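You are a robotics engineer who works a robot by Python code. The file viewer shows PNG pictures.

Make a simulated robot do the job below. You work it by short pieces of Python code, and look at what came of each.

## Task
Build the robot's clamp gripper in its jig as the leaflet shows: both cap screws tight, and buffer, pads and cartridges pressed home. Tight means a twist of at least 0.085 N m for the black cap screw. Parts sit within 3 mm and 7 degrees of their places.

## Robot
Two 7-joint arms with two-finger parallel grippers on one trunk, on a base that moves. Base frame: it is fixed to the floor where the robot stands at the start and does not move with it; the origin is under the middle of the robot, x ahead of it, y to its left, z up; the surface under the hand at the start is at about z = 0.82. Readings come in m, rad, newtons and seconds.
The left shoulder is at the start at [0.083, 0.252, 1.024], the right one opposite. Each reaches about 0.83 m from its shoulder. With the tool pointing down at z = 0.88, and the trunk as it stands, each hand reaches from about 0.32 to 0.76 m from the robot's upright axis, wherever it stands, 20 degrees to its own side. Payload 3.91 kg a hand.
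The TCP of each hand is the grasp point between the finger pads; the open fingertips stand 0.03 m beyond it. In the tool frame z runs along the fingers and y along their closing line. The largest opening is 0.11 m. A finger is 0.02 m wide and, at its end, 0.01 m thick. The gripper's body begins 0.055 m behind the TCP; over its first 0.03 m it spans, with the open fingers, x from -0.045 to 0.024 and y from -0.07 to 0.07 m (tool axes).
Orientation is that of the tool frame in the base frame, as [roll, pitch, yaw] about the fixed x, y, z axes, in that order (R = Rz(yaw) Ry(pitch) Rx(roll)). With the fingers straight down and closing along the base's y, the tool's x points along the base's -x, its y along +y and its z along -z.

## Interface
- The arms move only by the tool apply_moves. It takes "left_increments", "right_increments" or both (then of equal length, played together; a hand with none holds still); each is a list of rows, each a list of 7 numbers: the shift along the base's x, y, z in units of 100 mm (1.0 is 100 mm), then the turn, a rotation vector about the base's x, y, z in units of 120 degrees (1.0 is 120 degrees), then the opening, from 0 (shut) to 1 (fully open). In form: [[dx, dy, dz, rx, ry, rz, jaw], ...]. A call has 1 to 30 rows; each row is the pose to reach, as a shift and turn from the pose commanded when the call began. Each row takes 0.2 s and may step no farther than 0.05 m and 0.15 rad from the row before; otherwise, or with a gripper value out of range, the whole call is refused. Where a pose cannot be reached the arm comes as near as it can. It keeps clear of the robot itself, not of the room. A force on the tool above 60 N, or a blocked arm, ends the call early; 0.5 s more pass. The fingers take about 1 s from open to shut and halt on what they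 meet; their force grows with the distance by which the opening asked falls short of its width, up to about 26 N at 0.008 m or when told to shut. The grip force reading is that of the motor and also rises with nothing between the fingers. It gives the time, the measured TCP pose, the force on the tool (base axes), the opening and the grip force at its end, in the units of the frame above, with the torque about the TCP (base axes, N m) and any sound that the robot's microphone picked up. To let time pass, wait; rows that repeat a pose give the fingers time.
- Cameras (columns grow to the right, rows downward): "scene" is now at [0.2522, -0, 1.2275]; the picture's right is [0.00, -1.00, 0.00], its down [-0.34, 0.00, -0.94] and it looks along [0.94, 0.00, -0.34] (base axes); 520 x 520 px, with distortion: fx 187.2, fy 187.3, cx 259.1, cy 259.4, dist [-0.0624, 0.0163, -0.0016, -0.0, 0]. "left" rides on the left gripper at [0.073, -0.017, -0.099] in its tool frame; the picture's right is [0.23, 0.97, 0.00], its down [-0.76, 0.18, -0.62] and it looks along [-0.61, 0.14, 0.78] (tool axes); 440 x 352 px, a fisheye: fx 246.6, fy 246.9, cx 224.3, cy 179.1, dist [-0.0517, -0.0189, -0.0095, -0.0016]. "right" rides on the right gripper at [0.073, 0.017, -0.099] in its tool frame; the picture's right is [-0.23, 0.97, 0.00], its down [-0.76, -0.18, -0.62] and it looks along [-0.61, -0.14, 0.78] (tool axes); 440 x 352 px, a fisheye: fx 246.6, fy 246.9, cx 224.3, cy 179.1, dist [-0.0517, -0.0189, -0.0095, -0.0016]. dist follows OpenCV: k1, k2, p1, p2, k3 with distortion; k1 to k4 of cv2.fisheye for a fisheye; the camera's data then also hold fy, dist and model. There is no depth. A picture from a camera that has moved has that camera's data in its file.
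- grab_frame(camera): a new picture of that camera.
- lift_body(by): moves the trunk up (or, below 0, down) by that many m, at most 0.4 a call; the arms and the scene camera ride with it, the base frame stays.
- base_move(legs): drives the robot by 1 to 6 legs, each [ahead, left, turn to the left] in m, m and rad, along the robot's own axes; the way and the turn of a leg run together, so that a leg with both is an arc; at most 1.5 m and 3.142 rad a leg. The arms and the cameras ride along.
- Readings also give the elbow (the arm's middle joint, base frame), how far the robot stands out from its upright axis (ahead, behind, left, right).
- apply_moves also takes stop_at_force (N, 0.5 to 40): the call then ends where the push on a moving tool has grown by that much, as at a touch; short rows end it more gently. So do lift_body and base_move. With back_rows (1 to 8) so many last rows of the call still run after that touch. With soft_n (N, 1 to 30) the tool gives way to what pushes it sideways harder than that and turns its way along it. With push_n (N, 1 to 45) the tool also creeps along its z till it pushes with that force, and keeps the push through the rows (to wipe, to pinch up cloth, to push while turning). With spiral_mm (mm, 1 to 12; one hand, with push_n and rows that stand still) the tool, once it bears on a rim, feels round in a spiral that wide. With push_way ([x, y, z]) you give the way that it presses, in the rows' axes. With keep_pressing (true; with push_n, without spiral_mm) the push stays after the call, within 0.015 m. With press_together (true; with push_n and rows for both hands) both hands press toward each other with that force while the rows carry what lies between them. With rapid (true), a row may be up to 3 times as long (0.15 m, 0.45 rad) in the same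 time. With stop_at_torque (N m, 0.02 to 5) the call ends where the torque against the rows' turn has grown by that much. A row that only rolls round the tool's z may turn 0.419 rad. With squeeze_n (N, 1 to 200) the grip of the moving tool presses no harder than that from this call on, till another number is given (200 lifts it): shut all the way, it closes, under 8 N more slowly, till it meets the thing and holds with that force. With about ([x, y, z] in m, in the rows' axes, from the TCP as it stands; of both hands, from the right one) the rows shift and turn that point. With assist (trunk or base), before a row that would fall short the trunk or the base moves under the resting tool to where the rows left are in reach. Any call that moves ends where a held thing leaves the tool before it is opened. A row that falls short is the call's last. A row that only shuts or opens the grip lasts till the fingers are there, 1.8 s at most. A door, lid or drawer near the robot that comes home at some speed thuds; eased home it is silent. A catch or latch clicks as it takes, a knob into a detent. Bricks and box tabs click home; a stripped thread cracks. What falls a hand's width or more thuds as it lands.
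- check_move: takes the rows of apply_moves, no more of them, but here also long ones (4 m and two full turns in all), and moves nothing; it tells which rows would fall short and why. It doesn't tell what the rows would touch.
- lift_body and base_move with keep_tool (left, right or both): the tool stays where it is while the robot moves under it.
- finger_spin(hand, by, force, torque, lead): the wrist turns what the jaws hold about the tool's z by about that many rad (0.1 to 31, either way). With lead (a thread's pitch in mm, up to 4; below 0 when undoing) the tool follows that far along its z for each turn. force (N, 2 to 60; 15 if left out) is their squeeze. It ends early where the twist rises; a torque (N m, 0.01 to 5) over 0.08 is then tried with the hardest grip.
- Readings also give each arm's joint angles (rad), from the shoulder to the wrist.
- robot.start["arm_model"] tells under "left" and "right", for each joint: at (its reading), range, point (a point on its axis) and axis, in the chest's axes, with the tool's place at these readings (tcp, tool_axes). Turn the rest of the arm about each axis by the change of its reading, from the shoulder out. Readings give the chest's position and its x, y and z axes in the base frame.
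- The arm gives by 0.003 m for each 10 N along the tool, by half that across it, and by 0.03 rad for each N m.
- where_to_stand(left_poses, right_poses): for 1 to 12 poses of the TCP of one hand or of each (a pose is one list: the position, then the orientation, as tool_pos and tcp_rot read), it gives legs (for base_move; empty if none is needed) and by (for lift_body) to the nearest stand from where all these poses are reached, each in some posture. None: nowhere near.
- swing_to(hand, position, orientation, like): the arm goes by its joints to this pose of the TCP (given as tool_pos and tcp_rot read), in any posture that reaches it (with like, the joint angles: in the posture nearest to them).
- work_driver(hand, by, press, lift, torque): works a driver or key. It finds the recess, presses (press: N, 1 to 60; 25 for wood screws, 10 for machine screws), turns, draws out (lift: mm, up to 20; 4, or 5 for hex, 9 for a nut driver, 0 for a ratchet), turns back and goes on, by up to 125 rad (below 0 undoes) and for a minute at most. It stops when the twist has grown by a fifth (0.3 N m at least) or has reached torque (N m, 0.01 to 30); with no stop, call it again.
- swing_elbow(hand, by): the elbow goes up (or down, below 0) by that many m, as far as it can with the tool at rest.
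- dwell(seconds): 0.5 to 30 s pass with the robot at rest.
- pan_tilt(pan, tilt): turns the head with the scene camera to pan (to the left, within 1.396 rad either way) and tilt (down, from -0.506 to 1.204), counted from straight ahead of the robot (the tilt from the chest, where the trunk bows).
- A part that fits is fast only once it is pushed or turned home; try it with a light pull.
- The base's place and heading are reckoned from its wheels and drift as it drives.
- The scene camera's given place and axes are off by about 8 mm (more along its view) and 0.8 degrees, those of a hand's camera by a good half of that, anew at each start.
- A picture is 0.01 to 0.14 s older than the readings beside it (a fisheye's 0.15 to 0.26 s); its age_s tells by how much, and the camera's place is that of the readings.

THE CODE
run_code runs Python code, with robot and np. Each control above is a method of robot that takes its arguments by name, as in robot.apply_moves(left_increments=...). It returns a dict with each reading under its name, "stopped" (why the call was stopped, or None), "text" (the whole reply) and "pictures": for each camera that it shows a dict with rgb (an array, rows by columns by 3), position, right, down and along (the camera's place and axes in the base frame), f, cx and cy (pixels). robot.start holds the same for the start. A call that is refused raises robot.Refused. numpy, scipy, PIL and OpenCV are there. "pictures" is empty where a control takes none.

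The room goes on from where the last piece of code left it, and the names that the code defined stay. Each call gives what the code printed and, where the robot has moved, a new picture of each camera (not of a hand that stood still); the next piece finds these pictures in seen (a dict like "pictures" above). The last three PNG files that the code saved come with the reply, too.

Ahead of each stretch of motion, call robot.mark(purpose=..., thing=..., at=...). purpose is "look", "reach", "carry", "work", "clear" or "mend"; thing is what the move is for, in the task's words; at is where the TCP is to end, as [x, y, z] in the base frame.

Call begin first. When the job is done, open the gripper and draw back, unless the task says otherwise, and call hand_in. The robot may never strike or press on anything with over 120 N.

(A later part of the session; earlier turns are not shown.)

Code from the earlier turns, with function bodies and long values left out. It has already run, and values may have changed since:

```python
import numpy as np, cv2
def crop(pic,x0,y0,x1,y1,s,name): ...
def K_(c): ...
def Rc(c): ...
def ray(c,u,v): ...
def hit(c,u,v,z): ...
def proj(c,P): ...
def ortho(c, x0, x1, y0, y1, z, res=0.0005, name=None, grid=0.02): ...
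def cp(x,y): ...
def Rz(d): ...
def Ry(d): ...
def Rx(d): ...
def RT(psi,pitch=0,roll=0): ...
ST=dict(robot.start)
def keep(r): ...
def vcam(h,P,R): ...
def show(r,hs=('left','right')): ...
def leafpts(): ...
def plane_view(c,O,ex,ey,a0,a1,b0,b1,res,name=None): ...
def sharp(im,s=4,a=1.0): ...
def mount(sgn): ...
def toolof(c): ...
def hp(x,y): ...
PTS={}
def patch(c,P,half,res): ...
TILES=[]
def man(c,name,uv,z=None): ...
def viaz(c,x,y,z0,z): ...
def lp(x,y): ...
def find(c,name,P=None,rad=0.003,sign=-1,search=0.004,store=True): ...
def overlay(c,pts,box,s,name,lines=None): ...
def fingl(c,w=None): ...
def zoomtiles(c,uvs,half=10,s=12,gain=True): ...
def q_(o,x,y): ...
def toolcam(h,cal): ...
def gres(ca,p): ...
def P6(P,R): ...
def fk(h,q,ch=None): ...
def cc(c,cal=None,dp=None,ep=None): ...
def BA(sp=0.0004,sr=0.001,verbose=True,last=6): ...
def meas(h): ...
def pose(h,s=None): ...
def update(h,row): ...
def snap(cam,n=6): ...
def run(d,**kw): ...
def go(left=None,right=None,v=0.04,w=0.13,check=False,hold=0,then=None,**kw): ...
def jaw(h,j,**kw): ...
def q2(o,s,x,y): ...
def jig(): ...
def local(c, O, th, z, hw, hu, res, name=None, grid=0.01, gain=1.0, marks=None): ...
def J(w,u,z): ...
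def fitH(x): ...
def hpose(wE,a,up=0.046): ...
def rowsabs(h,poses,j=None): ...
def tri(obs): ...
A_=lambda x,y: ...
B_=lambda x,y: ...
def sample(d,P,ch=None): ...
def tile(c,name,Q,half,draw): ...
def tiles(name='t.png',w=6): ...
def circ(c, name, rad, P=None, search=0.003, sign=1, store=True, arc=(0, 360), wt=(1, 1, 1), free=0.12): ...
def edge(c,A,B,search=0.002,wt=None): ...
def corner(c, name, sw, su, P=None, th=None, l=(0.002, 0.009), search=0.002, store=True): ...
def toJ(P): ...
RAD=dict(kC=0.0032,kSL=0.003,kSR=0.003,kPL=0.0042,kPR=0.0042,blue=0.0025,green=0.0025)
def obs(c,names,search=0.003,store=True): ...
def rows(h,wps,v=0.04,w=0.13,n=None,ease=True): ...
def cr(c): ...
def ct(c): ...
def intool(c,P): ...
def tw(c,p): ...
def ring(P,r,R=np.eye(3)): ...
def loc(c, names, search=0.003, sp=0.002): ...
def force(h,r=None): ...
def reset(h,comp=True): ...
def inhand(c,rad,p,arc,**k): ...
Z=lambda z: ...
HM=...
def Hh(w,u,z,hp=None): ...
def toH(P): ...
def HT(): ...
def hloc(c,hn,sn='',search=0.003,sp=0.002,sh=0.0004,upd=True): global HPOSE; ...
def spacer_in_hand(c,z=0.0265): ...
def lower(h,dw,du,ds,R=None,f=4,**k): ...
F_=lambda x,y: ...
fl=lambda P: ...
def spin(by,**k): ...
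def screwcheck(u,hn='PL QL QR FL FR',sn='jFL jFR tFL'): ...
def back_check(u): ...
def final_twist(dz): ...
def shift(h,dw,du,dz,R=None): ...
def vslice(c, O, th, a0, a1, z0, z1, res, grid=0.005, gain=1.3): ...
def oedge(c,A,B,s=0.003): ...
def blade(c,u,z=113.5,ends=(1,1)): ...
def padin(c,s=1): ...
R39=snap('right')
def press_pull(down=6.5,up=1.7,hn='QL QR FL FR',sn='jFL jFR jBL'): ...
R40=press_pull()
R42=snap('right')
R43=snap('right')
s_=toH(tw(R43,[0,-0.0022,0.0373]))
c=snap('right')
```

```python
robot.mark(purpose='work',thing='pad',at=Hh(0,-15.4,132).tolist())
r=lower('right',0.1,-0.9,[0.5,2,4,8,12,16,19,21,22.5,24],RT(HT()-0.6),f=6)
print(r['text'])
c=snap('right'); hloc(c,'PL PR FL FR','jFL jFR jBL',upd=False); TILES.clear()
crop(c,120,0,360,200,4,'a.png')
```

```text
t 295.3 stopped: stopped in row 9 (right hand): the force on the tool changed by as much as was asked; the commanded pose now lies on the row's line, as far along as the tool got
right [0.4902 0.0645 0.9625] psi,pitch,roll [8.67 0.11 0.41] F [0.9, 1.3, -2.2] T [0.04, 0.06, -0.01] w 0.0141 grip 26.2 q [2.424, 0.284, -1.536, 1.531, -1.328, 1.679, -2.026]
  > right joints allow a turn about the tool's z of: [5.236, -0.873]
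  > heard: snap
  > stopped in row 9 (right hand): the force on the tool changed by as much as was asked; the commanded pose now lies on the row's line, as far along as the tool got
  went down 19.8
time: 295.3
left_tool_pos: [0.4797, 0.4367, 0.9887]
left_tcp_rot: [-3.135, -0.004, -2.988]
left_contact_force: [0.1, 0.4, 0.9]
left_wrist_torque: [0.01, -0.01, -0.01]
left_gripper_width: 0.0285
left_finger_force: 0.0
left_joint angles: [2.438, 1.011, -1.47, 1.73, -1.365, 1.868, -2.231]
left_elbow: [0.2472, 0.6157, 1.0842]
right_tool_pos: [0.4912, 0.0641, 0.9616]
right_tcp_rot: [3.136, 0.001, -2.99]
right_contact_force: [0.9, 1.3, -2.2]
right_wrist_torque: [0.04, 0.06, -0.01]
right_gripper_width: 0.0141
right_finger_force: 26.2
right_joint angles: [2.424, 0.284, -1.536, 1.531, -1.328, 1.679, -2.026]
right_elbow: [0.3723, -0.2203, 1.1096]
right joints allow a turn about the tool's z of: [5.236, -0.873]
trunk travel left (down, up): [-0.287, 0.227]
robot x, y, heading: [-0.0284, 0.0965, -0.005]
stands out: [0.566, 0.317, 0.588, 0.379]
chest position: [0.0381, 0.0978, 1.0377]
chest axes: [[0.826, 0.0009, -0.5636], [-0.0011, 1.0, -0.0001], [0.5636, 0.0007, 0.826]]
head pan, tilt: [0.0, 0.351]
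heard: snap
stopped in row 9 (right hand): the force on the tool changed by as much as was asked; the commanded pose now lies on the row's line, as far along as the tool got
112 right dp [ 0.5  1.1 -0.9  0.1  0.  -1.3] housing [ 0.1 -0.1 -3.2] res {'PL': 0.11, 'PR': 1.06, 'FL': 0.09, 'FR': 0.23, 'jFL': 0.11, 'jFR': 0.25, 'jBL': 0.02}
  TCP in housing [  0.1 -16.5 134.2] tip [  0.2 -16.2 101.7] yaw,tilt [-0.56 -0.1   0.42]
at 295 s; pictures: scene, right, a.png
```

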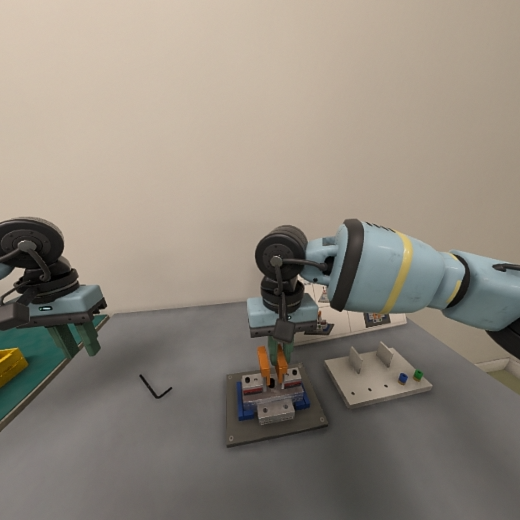

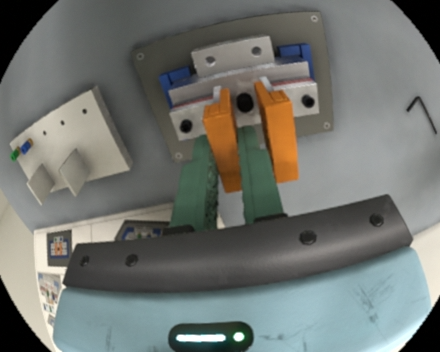

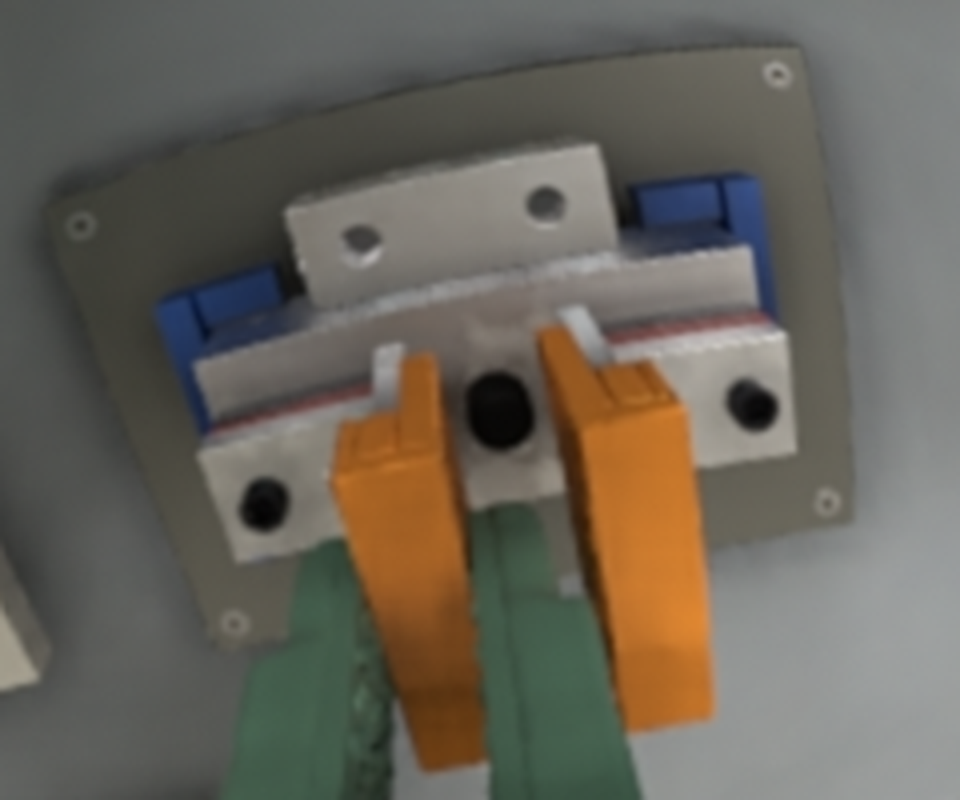

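```python
c=press_pull(6.5,1.7,'PL FL FR','jFL jFR jBL')
```

```text
right read-aim mm [ 0.8 -0.1  4.7] [ 0.7 -0.6  5.6] deg [-0.2  -0.25 -0.02]
t 295.9 stopped: None
right [0.4902 0.0645 0.956 ] psi,pitch,roll [8.67 0.11 0.41] F [5.4, 1.9, 11.7] T [0.05, 0.13, -0.01] w 0.014 grip 26.1 q [2.424, 0.284, -1.536, 1.534, -1.332, 1.679, -2.023]
  > right joints allow a turn about the tool's z of: [5.236, -0.873]
113 right dp [-0.6  1.6  0.5 -0.1  0.7 -2.1] housing [-0.  -0.2 -2.6] res {'PL': 0.23, 'FL': 0.14, 'FR': 0.09, 'jFL': 0.14, 'jFR': 0.27, 'jBL': 0.15}
  TCP in housing [ -0.3 -16.3 134.2] tip [ -0.2 -16.2 101.7] yaw,tilt [-0.63 -0.28  0.17]
   right read-aim mm [ 0.6 -0.1 -3.5] [ 0.5 -0.5 -2.5] deg [-0.4  -0.04 -0.09]
t 296.8 stopped: None
right [0.4902 0.0645 0.9642] psi,pitch,roll [8.67 0.11 0.41] F [2.7, 0.8, -4.6] T [0.15, -0.06, -0.02] w 0.014 grip 25.8 q [2.424, 0.283, -1.536, 1.532, -1.332, 1.682, -2.023]
  > left_mean force: [-0.14, 0.07, 0.2]
  > right_mean force: [2.11, 0.65, -4.73]
  > right joints allow a turn about the tool's z of: [5.236, -0.873]
114 right dp [-0.4  1.4  0.4 -0.2  0.1  0.1] housing [-0.2 -0.3 -0.8] res {'PL': 0.5, 'FL': 0.21, 'FR': 0.08, 'jFL': 0.05, 'jFR': 0.23, 'jBL': 0.05}
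  TCP in housing [ -0.2 -16.2 134.2] tip [ -0.2 -16.2 101.7] yaw,tilt [-0.58 -0.07  0.  ]
at 297 s; pictures: scene
```

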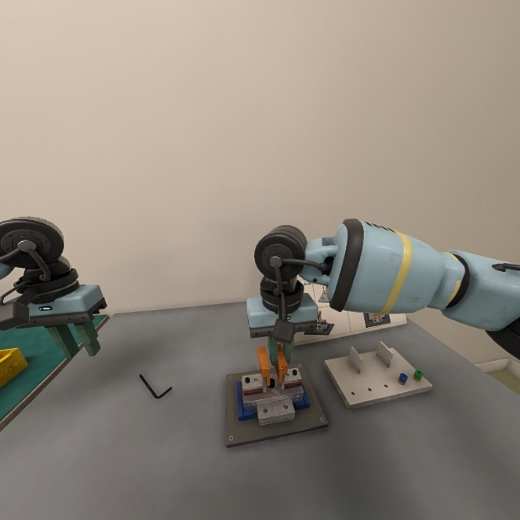

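```python
print(RT(9,15)@[0,0,1], RT(9,-15)@[0,0,1])
print(PTS['blue'],PTS['green'],toJ(PTS['blue']),toJ(PTS['green']),HM, RAD)
c=snap('right'); crop(c,0,110,60,170,12,'a.png')
s=snap('scene'); crop(s,380,355,440,400,14,'b.png')
crop(s,0,200,140,370,6,'c.png')
```

```text
[ 0.25563255  0.04048822 -0.96592583] [-0.25563255 -0.04048822 -0.96592583]
[ 0.50477999 -0.20943528  0.85423482] [ 0.51115961 -0.24888867  0.85430701] [-0.029814   -0.28992385  0.85423482] [-0.02987221 -0.32988966  0.85430701] {'SL': (0, 48, 44), 'SR': (0, -48, 44), 'PL': (-38.1, 20, 23.1), 'PR': (-38.1, -20, 23.1), 'FL': (-25.1, 60, 36), 'FR': (-25.1, -60, 36), 'BL': (25.1, 60, 36), 'BR': (25.1, -60, 36), 'QL': (-50, 34.1, 22.8), 'QR': (-50, -34.1, 22.8), 'NL': (0, 32, 58.3), 'NR': (0, -32, 58.3)} {'kC': 0.0032, 'kSL': 0.003, 'kSR': 0.003, 'kPL': 0.0042, 'kPR': 0.0042, 'blue': 0.0025, 'green': 0.0025, 'sB1': 0.003, 'sB2': 0.003, 'sA1': 0.003, 'sA2': 0.003, 'fA1': 0.003, 'fA2': 0.003, 'fB1': 0.003, 'fB2': 0.003, 'oS1': 0.003, 'oB': 0.003}
at 297 s; pictures: a.png, b.png, c.png
```

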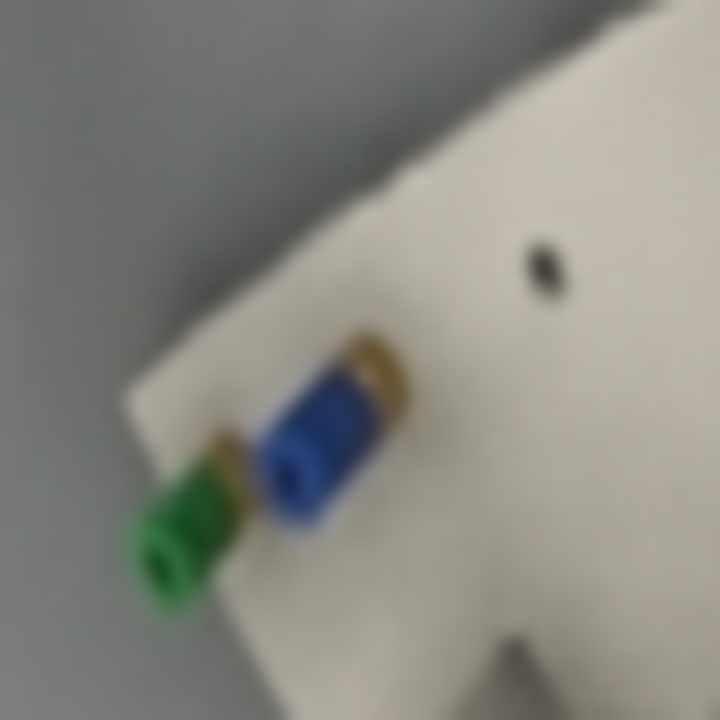

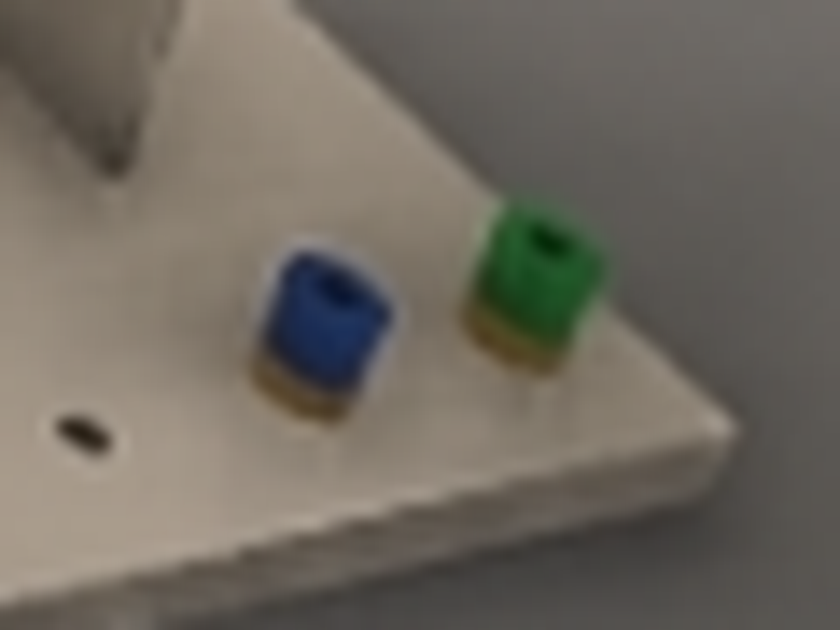

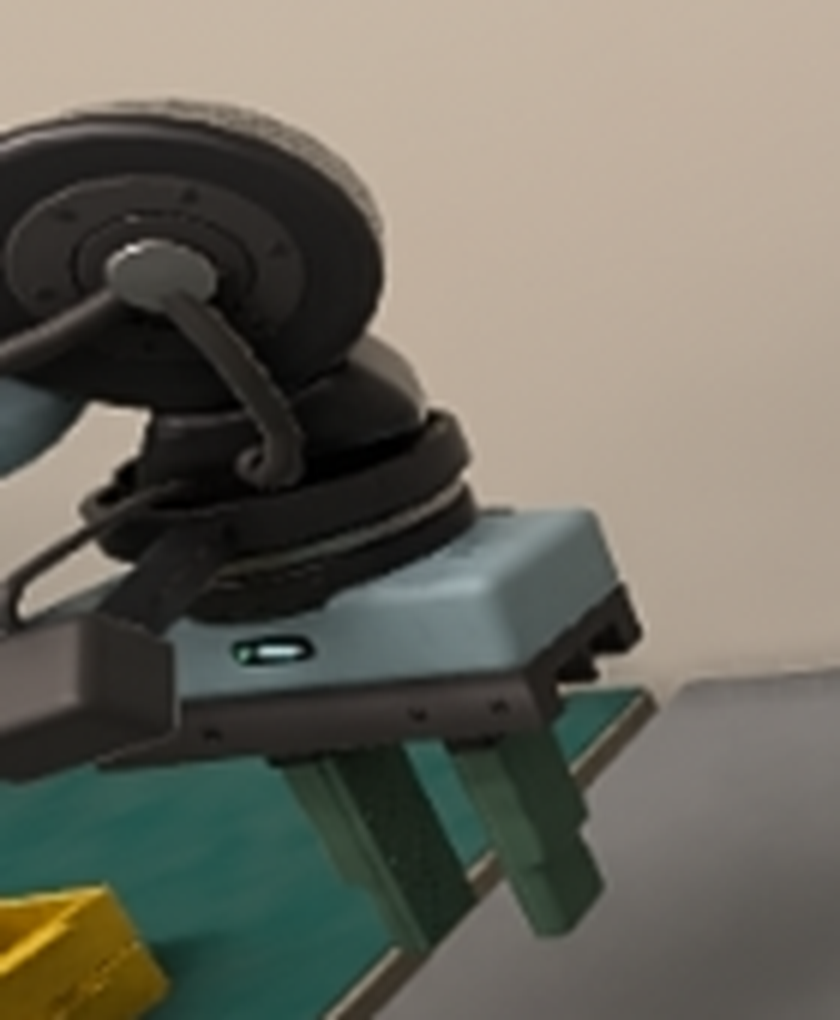

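```python
RC=RT(HT(),15)
tip2tcp=lambda P,R=RC: np.array(P)-R@[0,0,0.0325]
P0,R_=pose('right')
wp=[(P0+[0,0,0.024],R_,0.19,1.5),(tip2tcp(J(-0.025,-0.16,0.955),RT(HT(),8)),RT(HT(),8),0.27),(tip2tcp(J(-0.030,-0.283,0.895)),RC,0.27),(tip2tcp(J(-0.030,-0.2895,0.866)),RC,0.27,1.3)]
go(right=wp,check=True)
for u in (20,-20):
    go(right=[(tip2tcp(Hh(-38,u,90)),RC,0.0),(tip2tcp(Hh(-38,u,28)),RC,0.0)],check=True)
# clearance of the body's far lower edge to the pad top
for zt in (33,34,35):
    T=tip2tcp(Hh(-38.5,20,zt)); print(zt,[toH(T+RC@np.array(p)/1000).round(1) for p in([-45,0,-55],[-36,0,-55],[-10,0,32.5],[10,0,32.5],[-12,0,0])])
pl=[]
for u0,u1 in((9.5,23.5),(-9.3,-23.3)):
    pl.append([Hh(-26,u0,120),Hh(26,u0,120),Hh(26,u1,120),Hh(-26,u1,120),Hh(-26,u0,120)])
hloc(c,'PL FL FR','jFL jFR jBL',upd=False); TILES.clear()
overlay(c,[],(180,60,320,210),7,'a.png',pl);
```

```text
NOT MOVED 13 rows; every row is in reach
NOT MOVED 6 rows; every row is in reach
NOT MOVED 6 rows; every row is in reach
33 [array([-17.7,  20. , 129.2]), array([-26.4,  20. , 126.8]), array([-28.8,  20. ,  35.6]), array([-48.2,  20. ,  30.4]), array([-35.3,  20. ,  67.5])]
34 [array([-17.7,  20. , 130.2]), array([-26.4,  20. , 127.8]), array([-28.8,  20. ,  36.6]), array([-48.2,  20. ,  31.4]), array([-35.3,  20. ,  68.5])]
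35 [array([-17.7,  20. , 131.2]), array([-26.4,  20. , 128.8]), array([-28.8,  20. ,  37.6]), array([-48.2,  20. ,  32.4]), array([-35.3,  20. ,  69.5])]
115 right dp [-0.4  1.5  0.4 -0.1  0.1  0. ] housing [-0.2 -0.3 -0.6] res {'PL': 0.54, 'FL': 0.22, 'FR': 0.04, 'jFL': 0.07, 'jFR': 0.19, 'jBL': 0.04}
  TCP in housing [ -0.2 -16.2 134.2] tip [ -0.2 -16.2 101.7] yaw,tilt [-0.58 -0.08  0.  ]
at 297 s; pictures: scene, a.png
```

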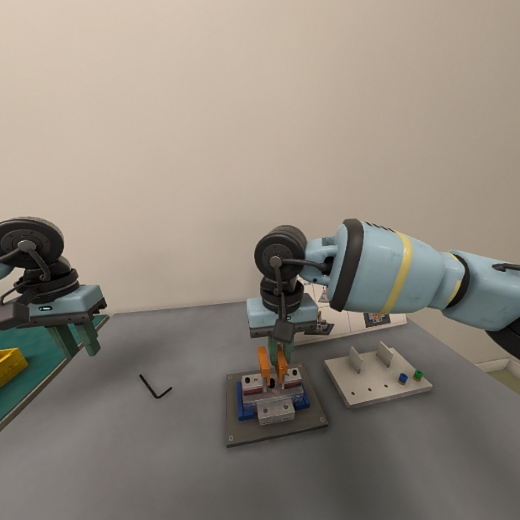

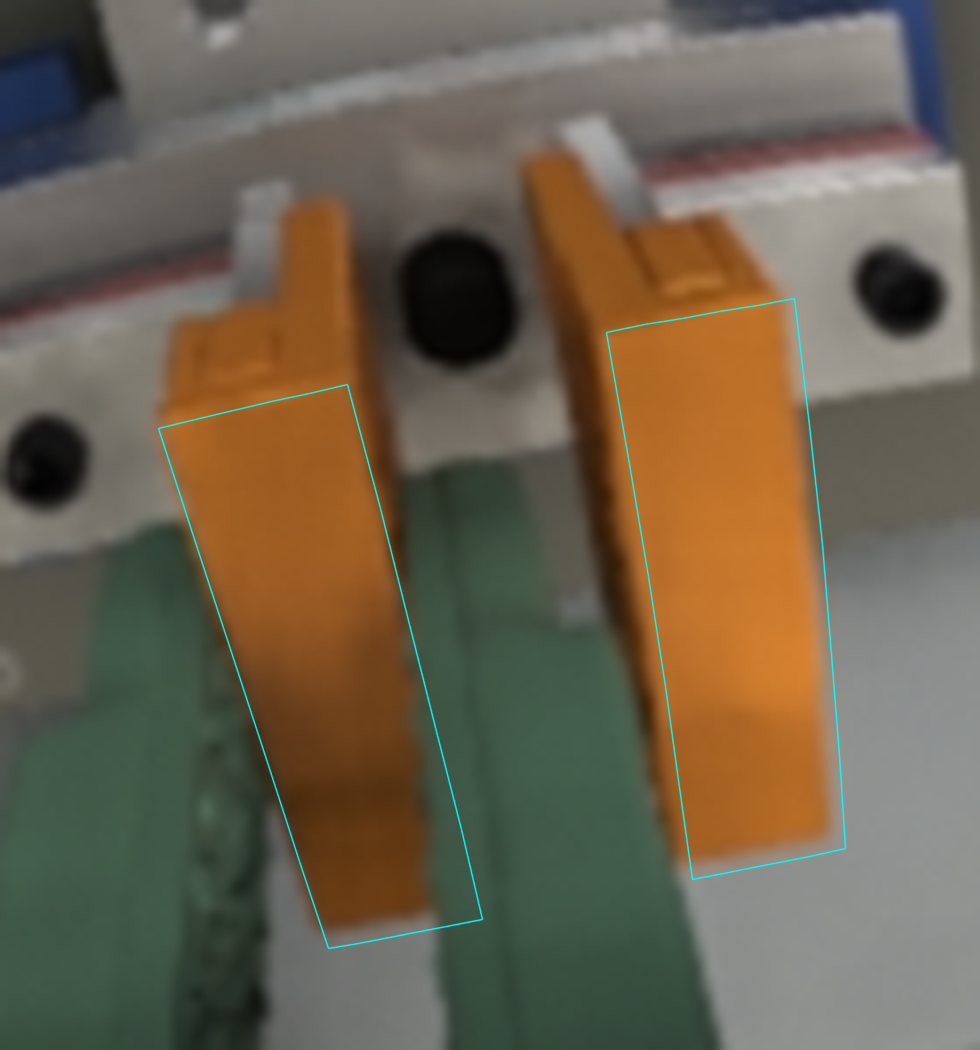

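```python
P0,R_=pose('right')
robot.mark(purpose='clear',thing='pad',at=(P0+[0,0,0.024]).tolist())
r=run({'right':[[0,0,-0.025,0,0,0,0.0],[0,0,-0.025,0,0,0,0.185]]})
assert ST['right_gripper_width']>0.017
T=tip2tcp(J(-0.030,-0.2895,0.866))
robot.mark(purpose='reach',thing='blue cartridge',at=T.tolist())
wp=[(P0+[0,0,0.026],R_,0.185,2),(tip2tcp(J(-0.022,-0.14,0.955),RT(HT(),8)),RT(HT(),8),0.27),(tip2tcp(J(-0.030,-0.280,0.897)),RC,0.27),(T,RC,0.27,1.3)]
r=go(right=wp,hold=1)
c=RB1=snap('right'); crop(c,0,0,440,352,2,'a.png')
```

```text
right read-aim mm [ 0.7 -0.  -0.5] [ 0.5 -0.4  0.4] deg [-0.38 -0.12 -0.03]
t 297.6 stopped: None
right [0.4904 0.0644 0.9617] psi,pitch,roll [8.66 0.13 0.23] F [0.7, 0.4, 0.9] T [0.0, 0.03, -0.01] w 0.0202 grip 0.2 q [2.424, 0.281, -1.534, 1.532, -1.332, 1.682, -2.023]
  > right joints allow a turn about the tool's z of: [5.236, -0.873]
   right read-aim mm [ 0.8 -1.3  0.5] [ 2.8 -1.8  1.5] deg [-0.45  0.07  0.05]
t 300.6 stopped: None
right [ 0.4971 -0.2111  0.8979] psi,pitch,roll [ 9.24 14.93 -0.22] F [0.7, -0.1, -0.1] T [0.01, 0.0, -0.02] w 0.0291 grip 0.1 q [2.313, 1.093, -1.576, 1.974, -1.639, 1.466, -2.416]
  > right joints allow a turn about the tool's z of: [5.411, -0.524]
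at 301 s; pictures: scene, right, a.png
```

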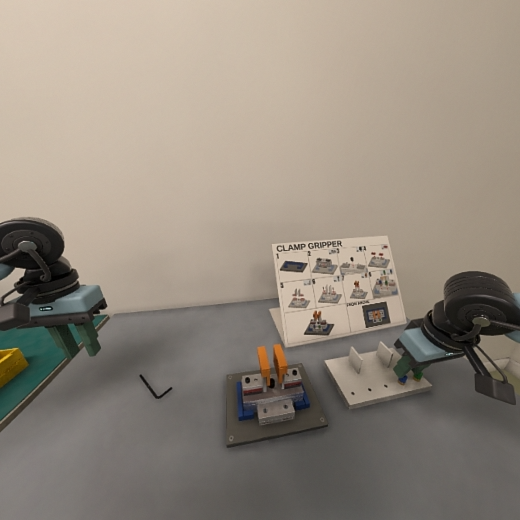

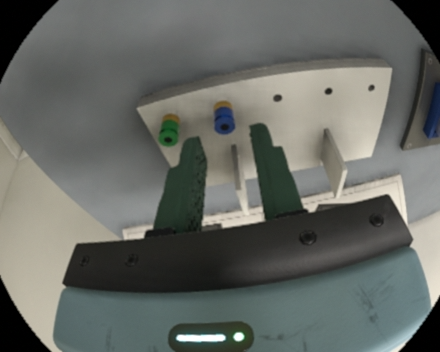

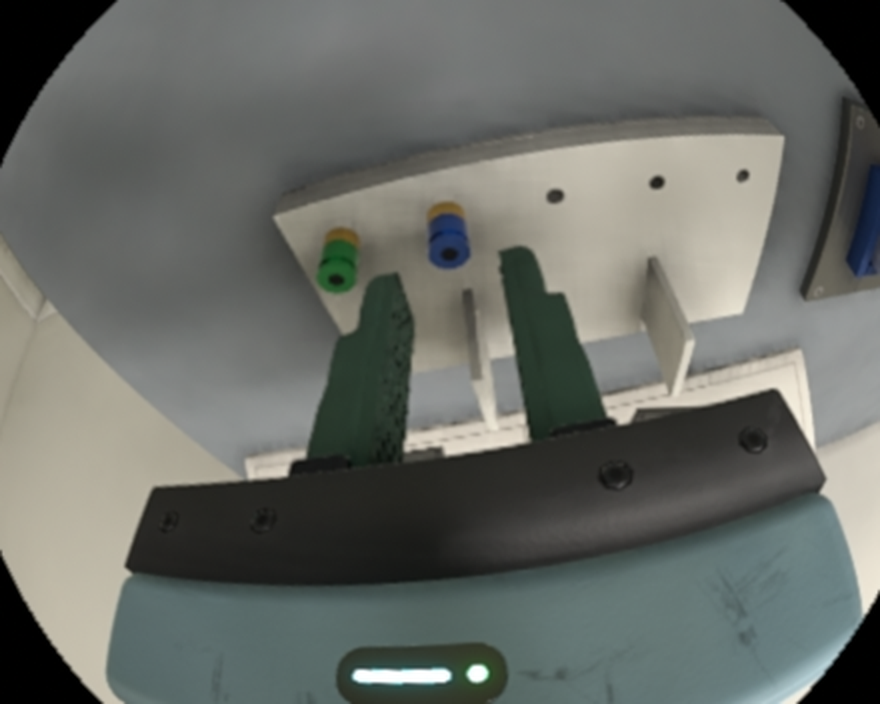

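```python
print({k:(toJ(v)*1000).round(1).tolist() for k,v in PTS.items()})
loc(c,'jFR jBR tFL tFR tBL oS1 oB blue green',search=0.004); TILES.clear(); loc(c,'jFR jBR tFL tFR tBL oS1 oB blue green',search=0.0015); tiles()
B=PTS['blue']
overlay(c,[],(150,90,250,155),10,'a.png');
overlay(c,[B],(200,92,250,142),18,'b.png',[ring(B,0.007),ring([B[0],B[1],0.8335],0.007)]);
```

```text
{'jFL': [-60.9, 86.0, 828.0], 'jFR': [-60.9, -85.8, 827.9], 'jBL': [60.9, 85.8, 828.0], 'jBR': [60.9, -86.0, 828.0], 'hC': [232.2, 9.4, 853.6], 'hS1': [184.3, 7.8, 861.4], 'hP1': [210.5, 46.5, 840.8], 'hP2': [250.7, 47.9, 840.8], 'sB1': [251.6, 108.4, 825.1], 'sB2': [266.8, 103.6, 825.1], 'fA1': [-127.8, 173.2, 824.8], 'fA2': [-112.2, 171.9, 824.8], 'sA1': [-106.5, 341.7, 825.1], 'sA2': [-106.5, 357.8, 825.1], 'fB1': [2.2, 443.9, 824.4], 'fB2': [-12.1, 450.9, 824.5], 'jgT': [-475.8, 51.3, 30.3], 'jgS1': [-463.8, 39.0, -63.0], 'jgS2': [-467.1, 18.8, -63.0], 'tFL': [-50.0, -149.7, 833.6], 'tFR': [-50.1, -350.1, 833.6], 'tBL': [60.3, -149.7, 833.6], 'tBR': [60.3, -350.1, 833.5], 'blue': [-29.8, -289.9, 854.2], 'green': [-29.9, -329.9, 854.3], 'kC': [-0.2, -0.3, 863.2], 'kSL': [-0.2, 47.7, 871.2], 'kSR': [-0.3, -48.4, 871.3], 'kPL': [-38.4, 19.7, 850.2], 'kPR': [-38.4, -20.3, 850.2], 'kFL': [-25.3, 59.6, 863.2], 'kFR': [-26.8, -61.1, 863.3], 'kBL': [23.5, 58.7, 863.3], 'kBR': [23.2, -61.2, 863.3], 'kQL': [-50.1, 33.7, 849.8], 'kQR': [-50.2, -34.7, 849.8], 'kNL': [-0.9, 31.4, 887.0], 'kNR': [-1.4, -31.4, 887.0], 'oS1': [-30.0, -169.8, 833.6], 'oB': [-30.0, -249.9, 833.6]}
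117 right {'jFR': [-0.6, -3.9], 'jBR': [-1.8, -3.6], 'tFL': [-0.7, -3.0], 'tFR': [-1.4, -0.2], 'tBL': [-2.5, -3.2], 'oS1': [-1.1, -3.0], 'oB': [-1.5, -1.9], 'blue': [-1.8, -1.2], 'green': [-2.0, -0.5]}
  dp [-0.3  1.5  2.2 -1.6  0.1  1.5] res {'jFR': 0.13, 'jBR': 0.16, 'tFL': 0.2, 'tFR': 0.1, 'tBL': 0.09, 'oS1': 0.15, 'oB': 0.07, 'blue': 0.02, 'green': 0.06}
  tool in jig [-0.0377 -0.2888  0.9   ] tip [-0.0293 -0.289   0.8683]
117 right {'jFR': [0.1, -0.3], 'jBR': [-0.6, -0.6], 'tFL': [0.1, 0.1], 'tFR': [-0.1, 0.1], 'tBL': [-0.3, -0.2], 'oS1': [0.1, -0.1], 'oB': [-0.0, -0.0], 'blue': [0.0, -0.0], 'green': [-0.1, 0.0]}
  dp [-0.4  1.3  2.1 -0.6 -1.   2. ] res {'jFR': 0.07, 'jBR': 0.16, 'tFL': 0.23, 'tFR': 0.11, 'tBL': 0.05, 'oS1': 0.13, 'oB': 0.06, 'blue': 0.06, 'green': 0.08}
  tool in jig [-0.0378 -0.2889  0.9   ] tip [-0.0293 -0.289   0.8684]
at 301 s; pictures: t.png, a.png, b.png
```

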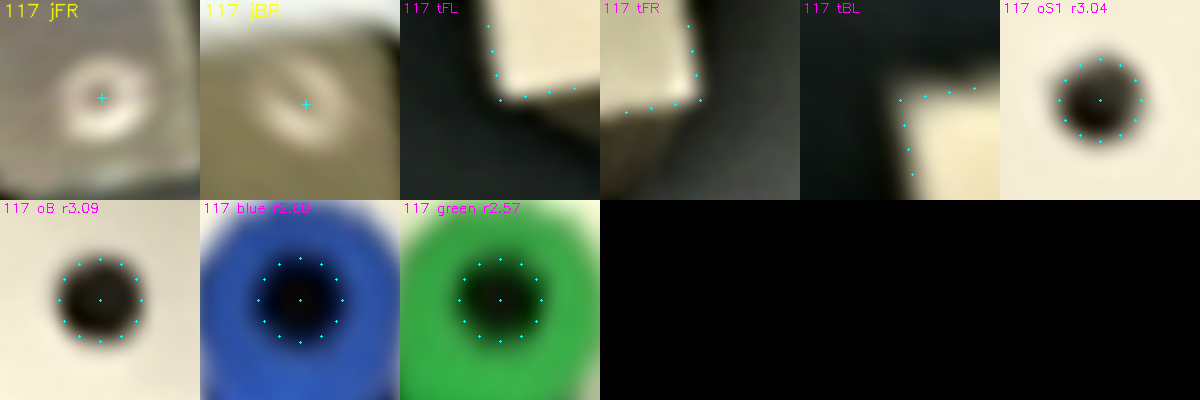

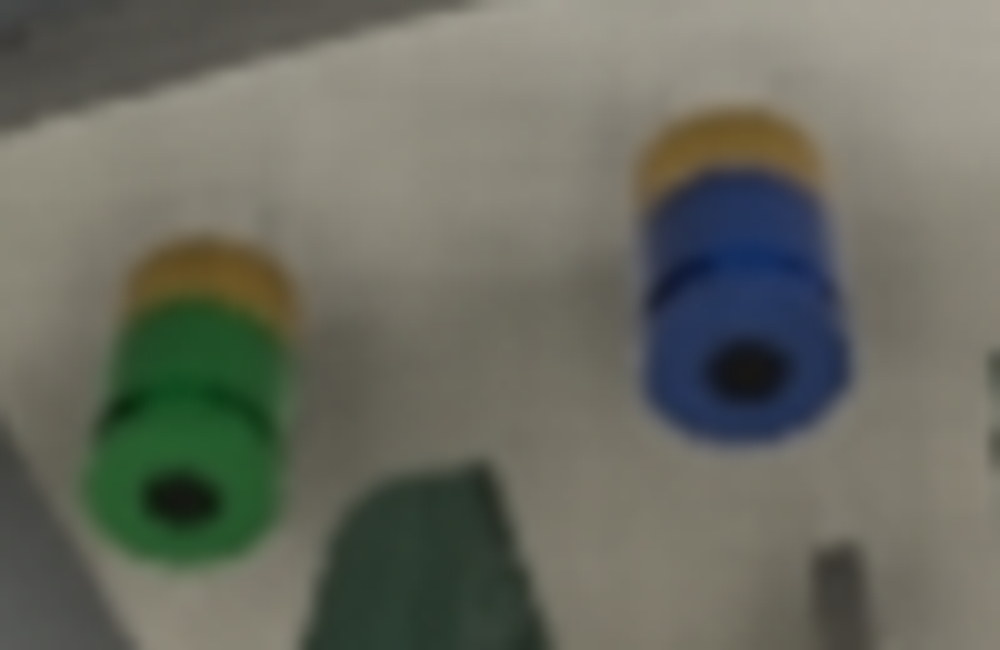

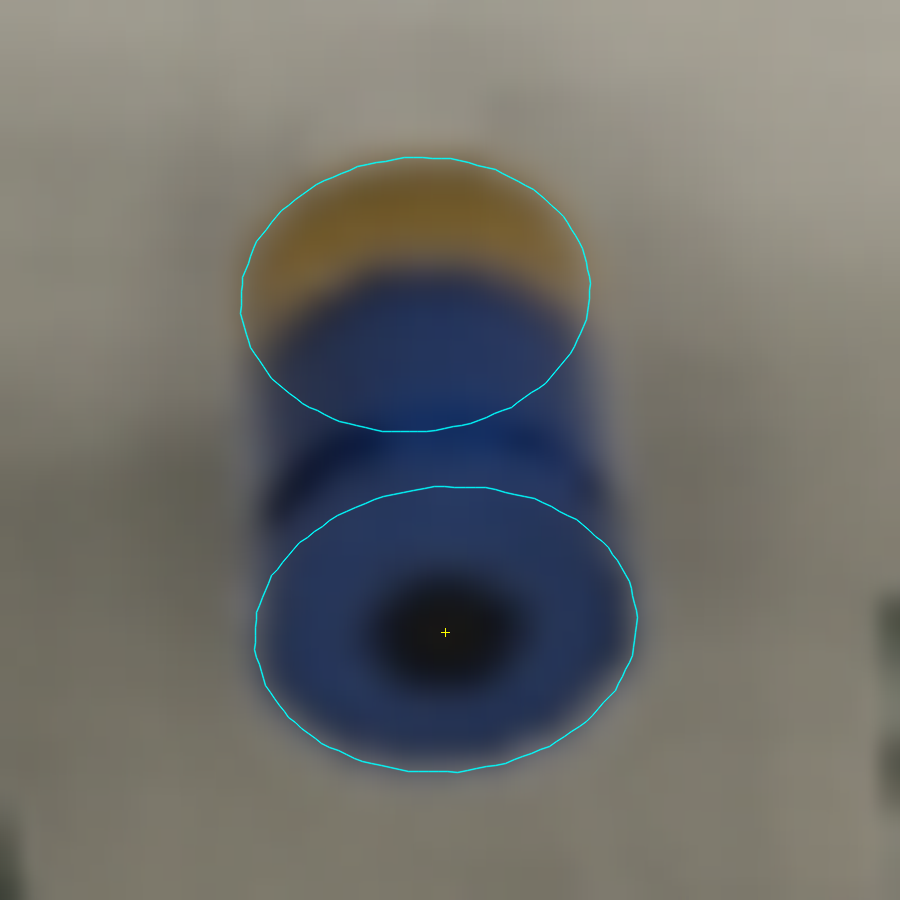

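```python
P0,R_=pose('right'); T=P0+Rz(HT())@np.array([0.3,-0.45,-25.2])/1000
robot.mark(purpose='reach',thing='blue cartridge',at=T.tolist())
r=go(right=[(T,RC,0.22)],hold=1)
c=RB2=snap('right'); TILES.clear(); loc(c,'tFL tFR tBL oS1 oB blue green',search=0.004); TILES.clear(); loc(c,'tFL tFR tBL oS1 oB blue',search=0.0015); tiles()
print('top in tool',(intool(c,PTS['blue'])*1000).round(2))
```

```text
right read-aim mm [-1.8 -1.5 -1.3] [-0.2 -0.7 -0.5] deg [-0.48  0.02  0.05]
t 301.4 stopped: None
right [ 0.4971 -0.2119  0.8724] psi,pitch,roll [ 9.22 14.97 -0.17] F [-0.7, 0.3, -0.9] T [-0.04, 0.0, -0.01] w 0.0242 grip 0.0 q [2.262, 1.101, -1.595, 1.986, -1.688, 1.417, -2.407]
  > right joints allow a turn about the tool's z of: [5.411, -0.524]
118 right {'tFL': [1.3, -1.4], 'tFR': [0.5, -0.7], 'tBL': [1.2, -1.5], 'oS1': [1.2, -1.6], 'oB': [0.8, -1.5], 'blue': [0.5, -1.3], 'green': [0.3, -1.1]}
  dp [-1.3  1.3  0.6 -2.7  0.1  1.7] res {'tFL': 0.1, 'tFR': 0.12, 'tBL': 0.09, 'oS1': 0.1, 'oB': 0.1, 'blue': 0.06, 'green': 0.14}
  tool in jig [-0.0389 -0.2897  0.8729] tip [-0.0305 -0.2899  0.8412]
118 right {'tFL': [0.1, 0.1], 'tFR': [-0.1, 0.1], 'tBL': [-0.1, 0.1], 'oS1': [0.1, -0.0], 'oB': [0.0, -0.1], 'blue': [-0.0, 0.0]}
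  dp [-1.4  1.3  0.6 -2.7 -0.1  1.5] res {'tFL': 0.12, 'tFR': 0.14, 'tBL': 0.13, 'oS1': 0.11, 'oB': 0.14, 'blue': 0.03}
  tool in jig [-0.039  -0.2897  0.873 ] tip [-0.0305 -0.2899  0.8413]
top in tool [-4.03 -0.1  20.46]
at 301 s; pictures: scene, right, t.png
```

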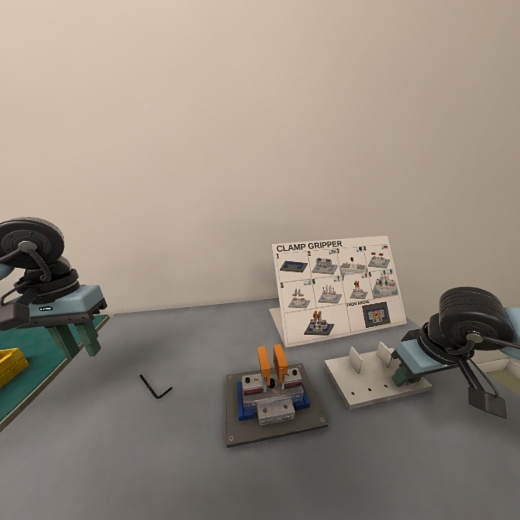

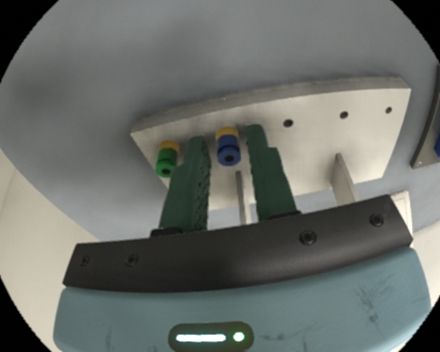

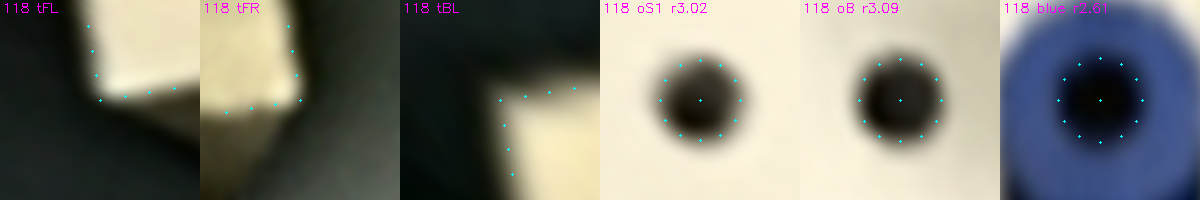

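```python
P0,R_=pose('right'); T=P0+Rz(HT())@np.array([1.3,0.3,1.5])/1000
r=run({'right':rowsabs('right',[(T,None,0.17),(T,None,0.0),(T,None,0.0)])})
c=RB3=snap('right'); TILES.clear(); loc(c,'tFL tFR tBL oS1 oB',search=0.003); TILES.clear(); loc(c,'tFL tFR tBL oS1 oB green',search=0.0015)
Q=circ(c,'blue',0.0025,PTS['blue'],store=False); print((toJ(Q)*1000).round(2),'top in tool',(intool(c,Q)*1000).round(2),'seat in tool',(intool(c,[PTS['blue'][0],PTS['blue'][1],0.8335])*1000).round(2)); tiles()
overlay(c,[Q],(195,110,265,180),13,'b.png',[ring(Q,0.007),ring([B[0],B[1],0.8335],0.0073)]);
```

```text
right read-aim mm [-0.8  0.7 -0.4] [-0.7 -0.6  0.2] deg [0.32 0.16 0.03]
t 302.3 stopped: None
right [ 0.4981 -0.2114  0.8738] psi,pitch,roll [ 9.2  14.94 -0.07] F [-1.4, 0.0, -0.3] T [0.0, 0.03, 0.0] w 0.0132 grip 26.0 q [2.262, 1.1, -1.59, 1.981, -1.677, 1.415, -2.41]
  > left_mean force: [-0.07, 0.1, -0.06]
  > right_mean force: [-0.85, 0.36, 0.26]
  > right joints allow a turn about the tool's z of: [5.411, -0.524]
119 right {'tFL': [1.1, -2.0], 'tFR': [1.6, -1.8], 'tBL': [0.9, -2.1], 'oS1': [1.0, -2.0], 'oB': [1.1, -1.7]}
  dp [-1.7  1.3  0.1  1.7  0.3 -0.8] res {'tFL': 0.02, 'tFR': 0.19, 'tBL': 0.11, 'oS1': 0.11, 'oB': 0.13}
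  tool in jig [-0.0381 -0.2892  0.8739] tip [-0.0297 -0.2892  0.8422]
119 right {'tFL': [-0.0, 0.1], 'tFR': [0.2, -0.1], 'tBL': [-0.0, -0.2], 'oS1': [-0.1, -0.0], 'oB': [-0.1, 0.0], 'green': [0.1, -0.2]}
  dp [-1.6  1.4 -0.   2.   0.  -0.8] res {'tFL': 0.04, 'tFR': 0.19, 'tBL': 0.11, 'oS1': 0.11, 'oB': 0.17, 'green': 0.16}
  tool in jig [-0.0381 -0.2891  0.8738] tip [-0.0296 -0.2891  0.8421]
[ -28.6  -289.43  854.23] top in tool [-4.09 -0.32 21.36] seat in tool [ 2.43 -0.83 41.08]
at 302 s; pictures: scene, right, t.png, b.png
```

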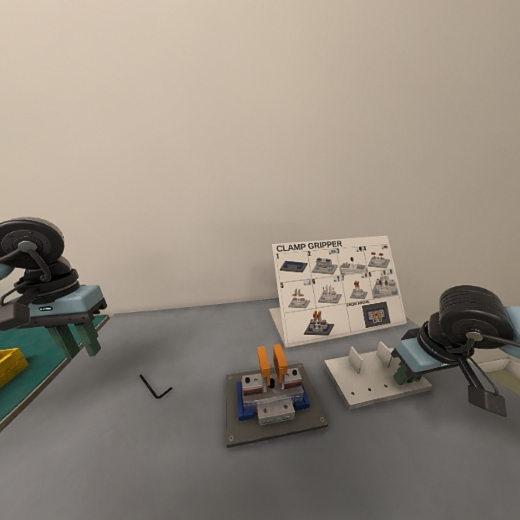

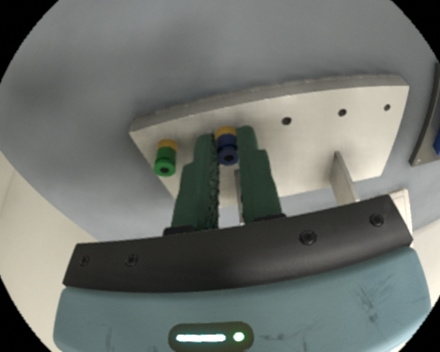

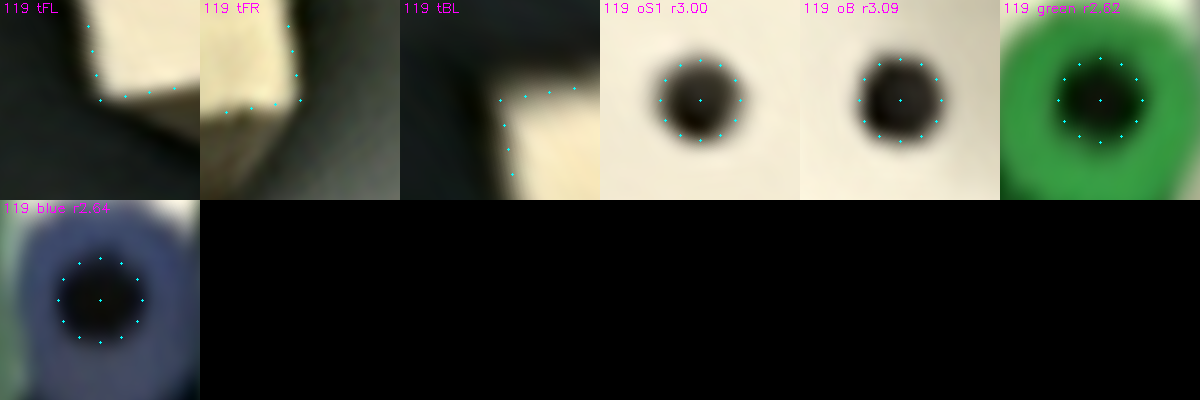

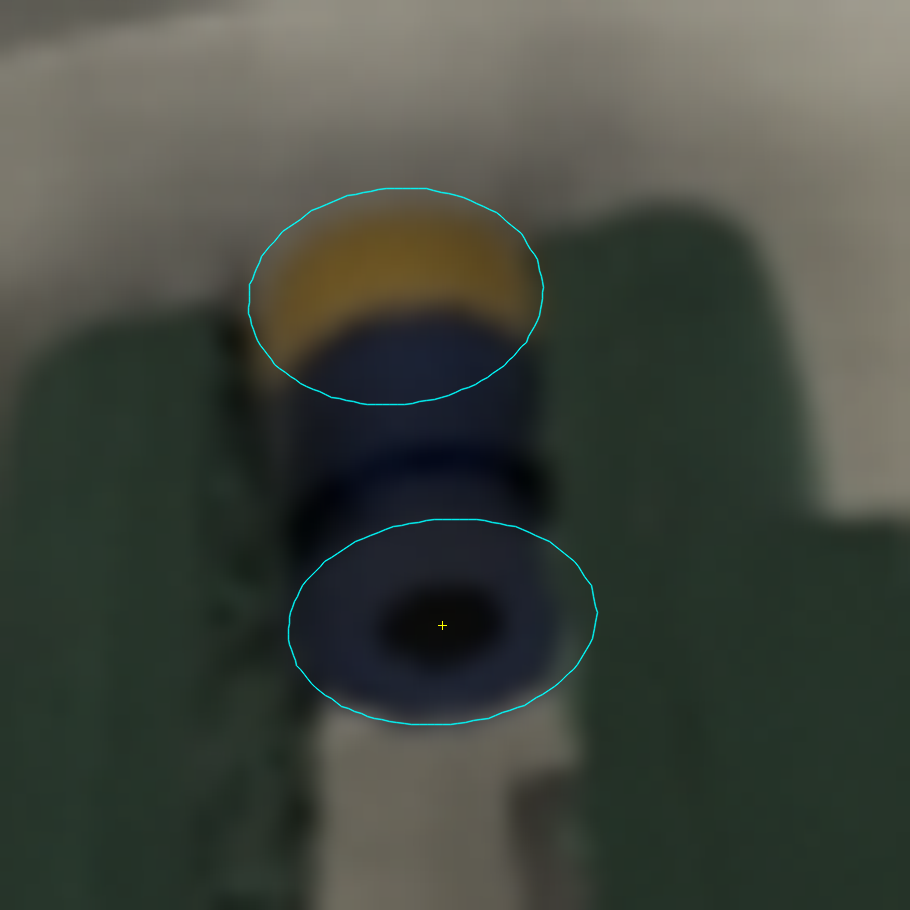

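```python
P0,R_=pose('right'); T=tip2tcp(Hh(-39.0,19.0,50))
robot.mark(purpose='carry',thing='blue cartridge',at=T.tolist())
wp=[(P0+[0,0,0.006],R_,0.0,1),(P0+[0,0,0.024],R_,0.0,1.3),(tip2tcp(J(-0.048,-0.19,0.895)),RC,0.0),(tip2tcp(Hh(-48,-20,62)),RC,0.0),(T,RC,0.0,1.6)]
r=go(right=wp,hold=1)
c=RB4=snap('right'); crop(c,0,0,440,352,2,'a.png'); crop(c,190,85,270,175,11,'b.png')
s=snap('scene'); crop(s,230,365,310,435,12,'c.png')
```

```text
right read-aim mm [-0.5  1.3 -0.8] [ 0.6  2.1 -0.6] deg [-0.09 -0.11 -0.09]
t 305.4 stopped: None
right [0.4381 0.0936 0.9085] psi,pitch,roll [ 9.13 15.04 -0.05] F [-0.3, 0.0, -0.9] T [0.02, 0.01, -0.04] w 0.0132 grip 25.6 q [2.363, 0.293, -1.573, 1.915, -1.639, 1.532, -1.674]
  > right joints allow a turn about the tool's z of: [4.712, -1.222]
at 305 s; pictures: scene, right, a.png, b.png, c.png
```

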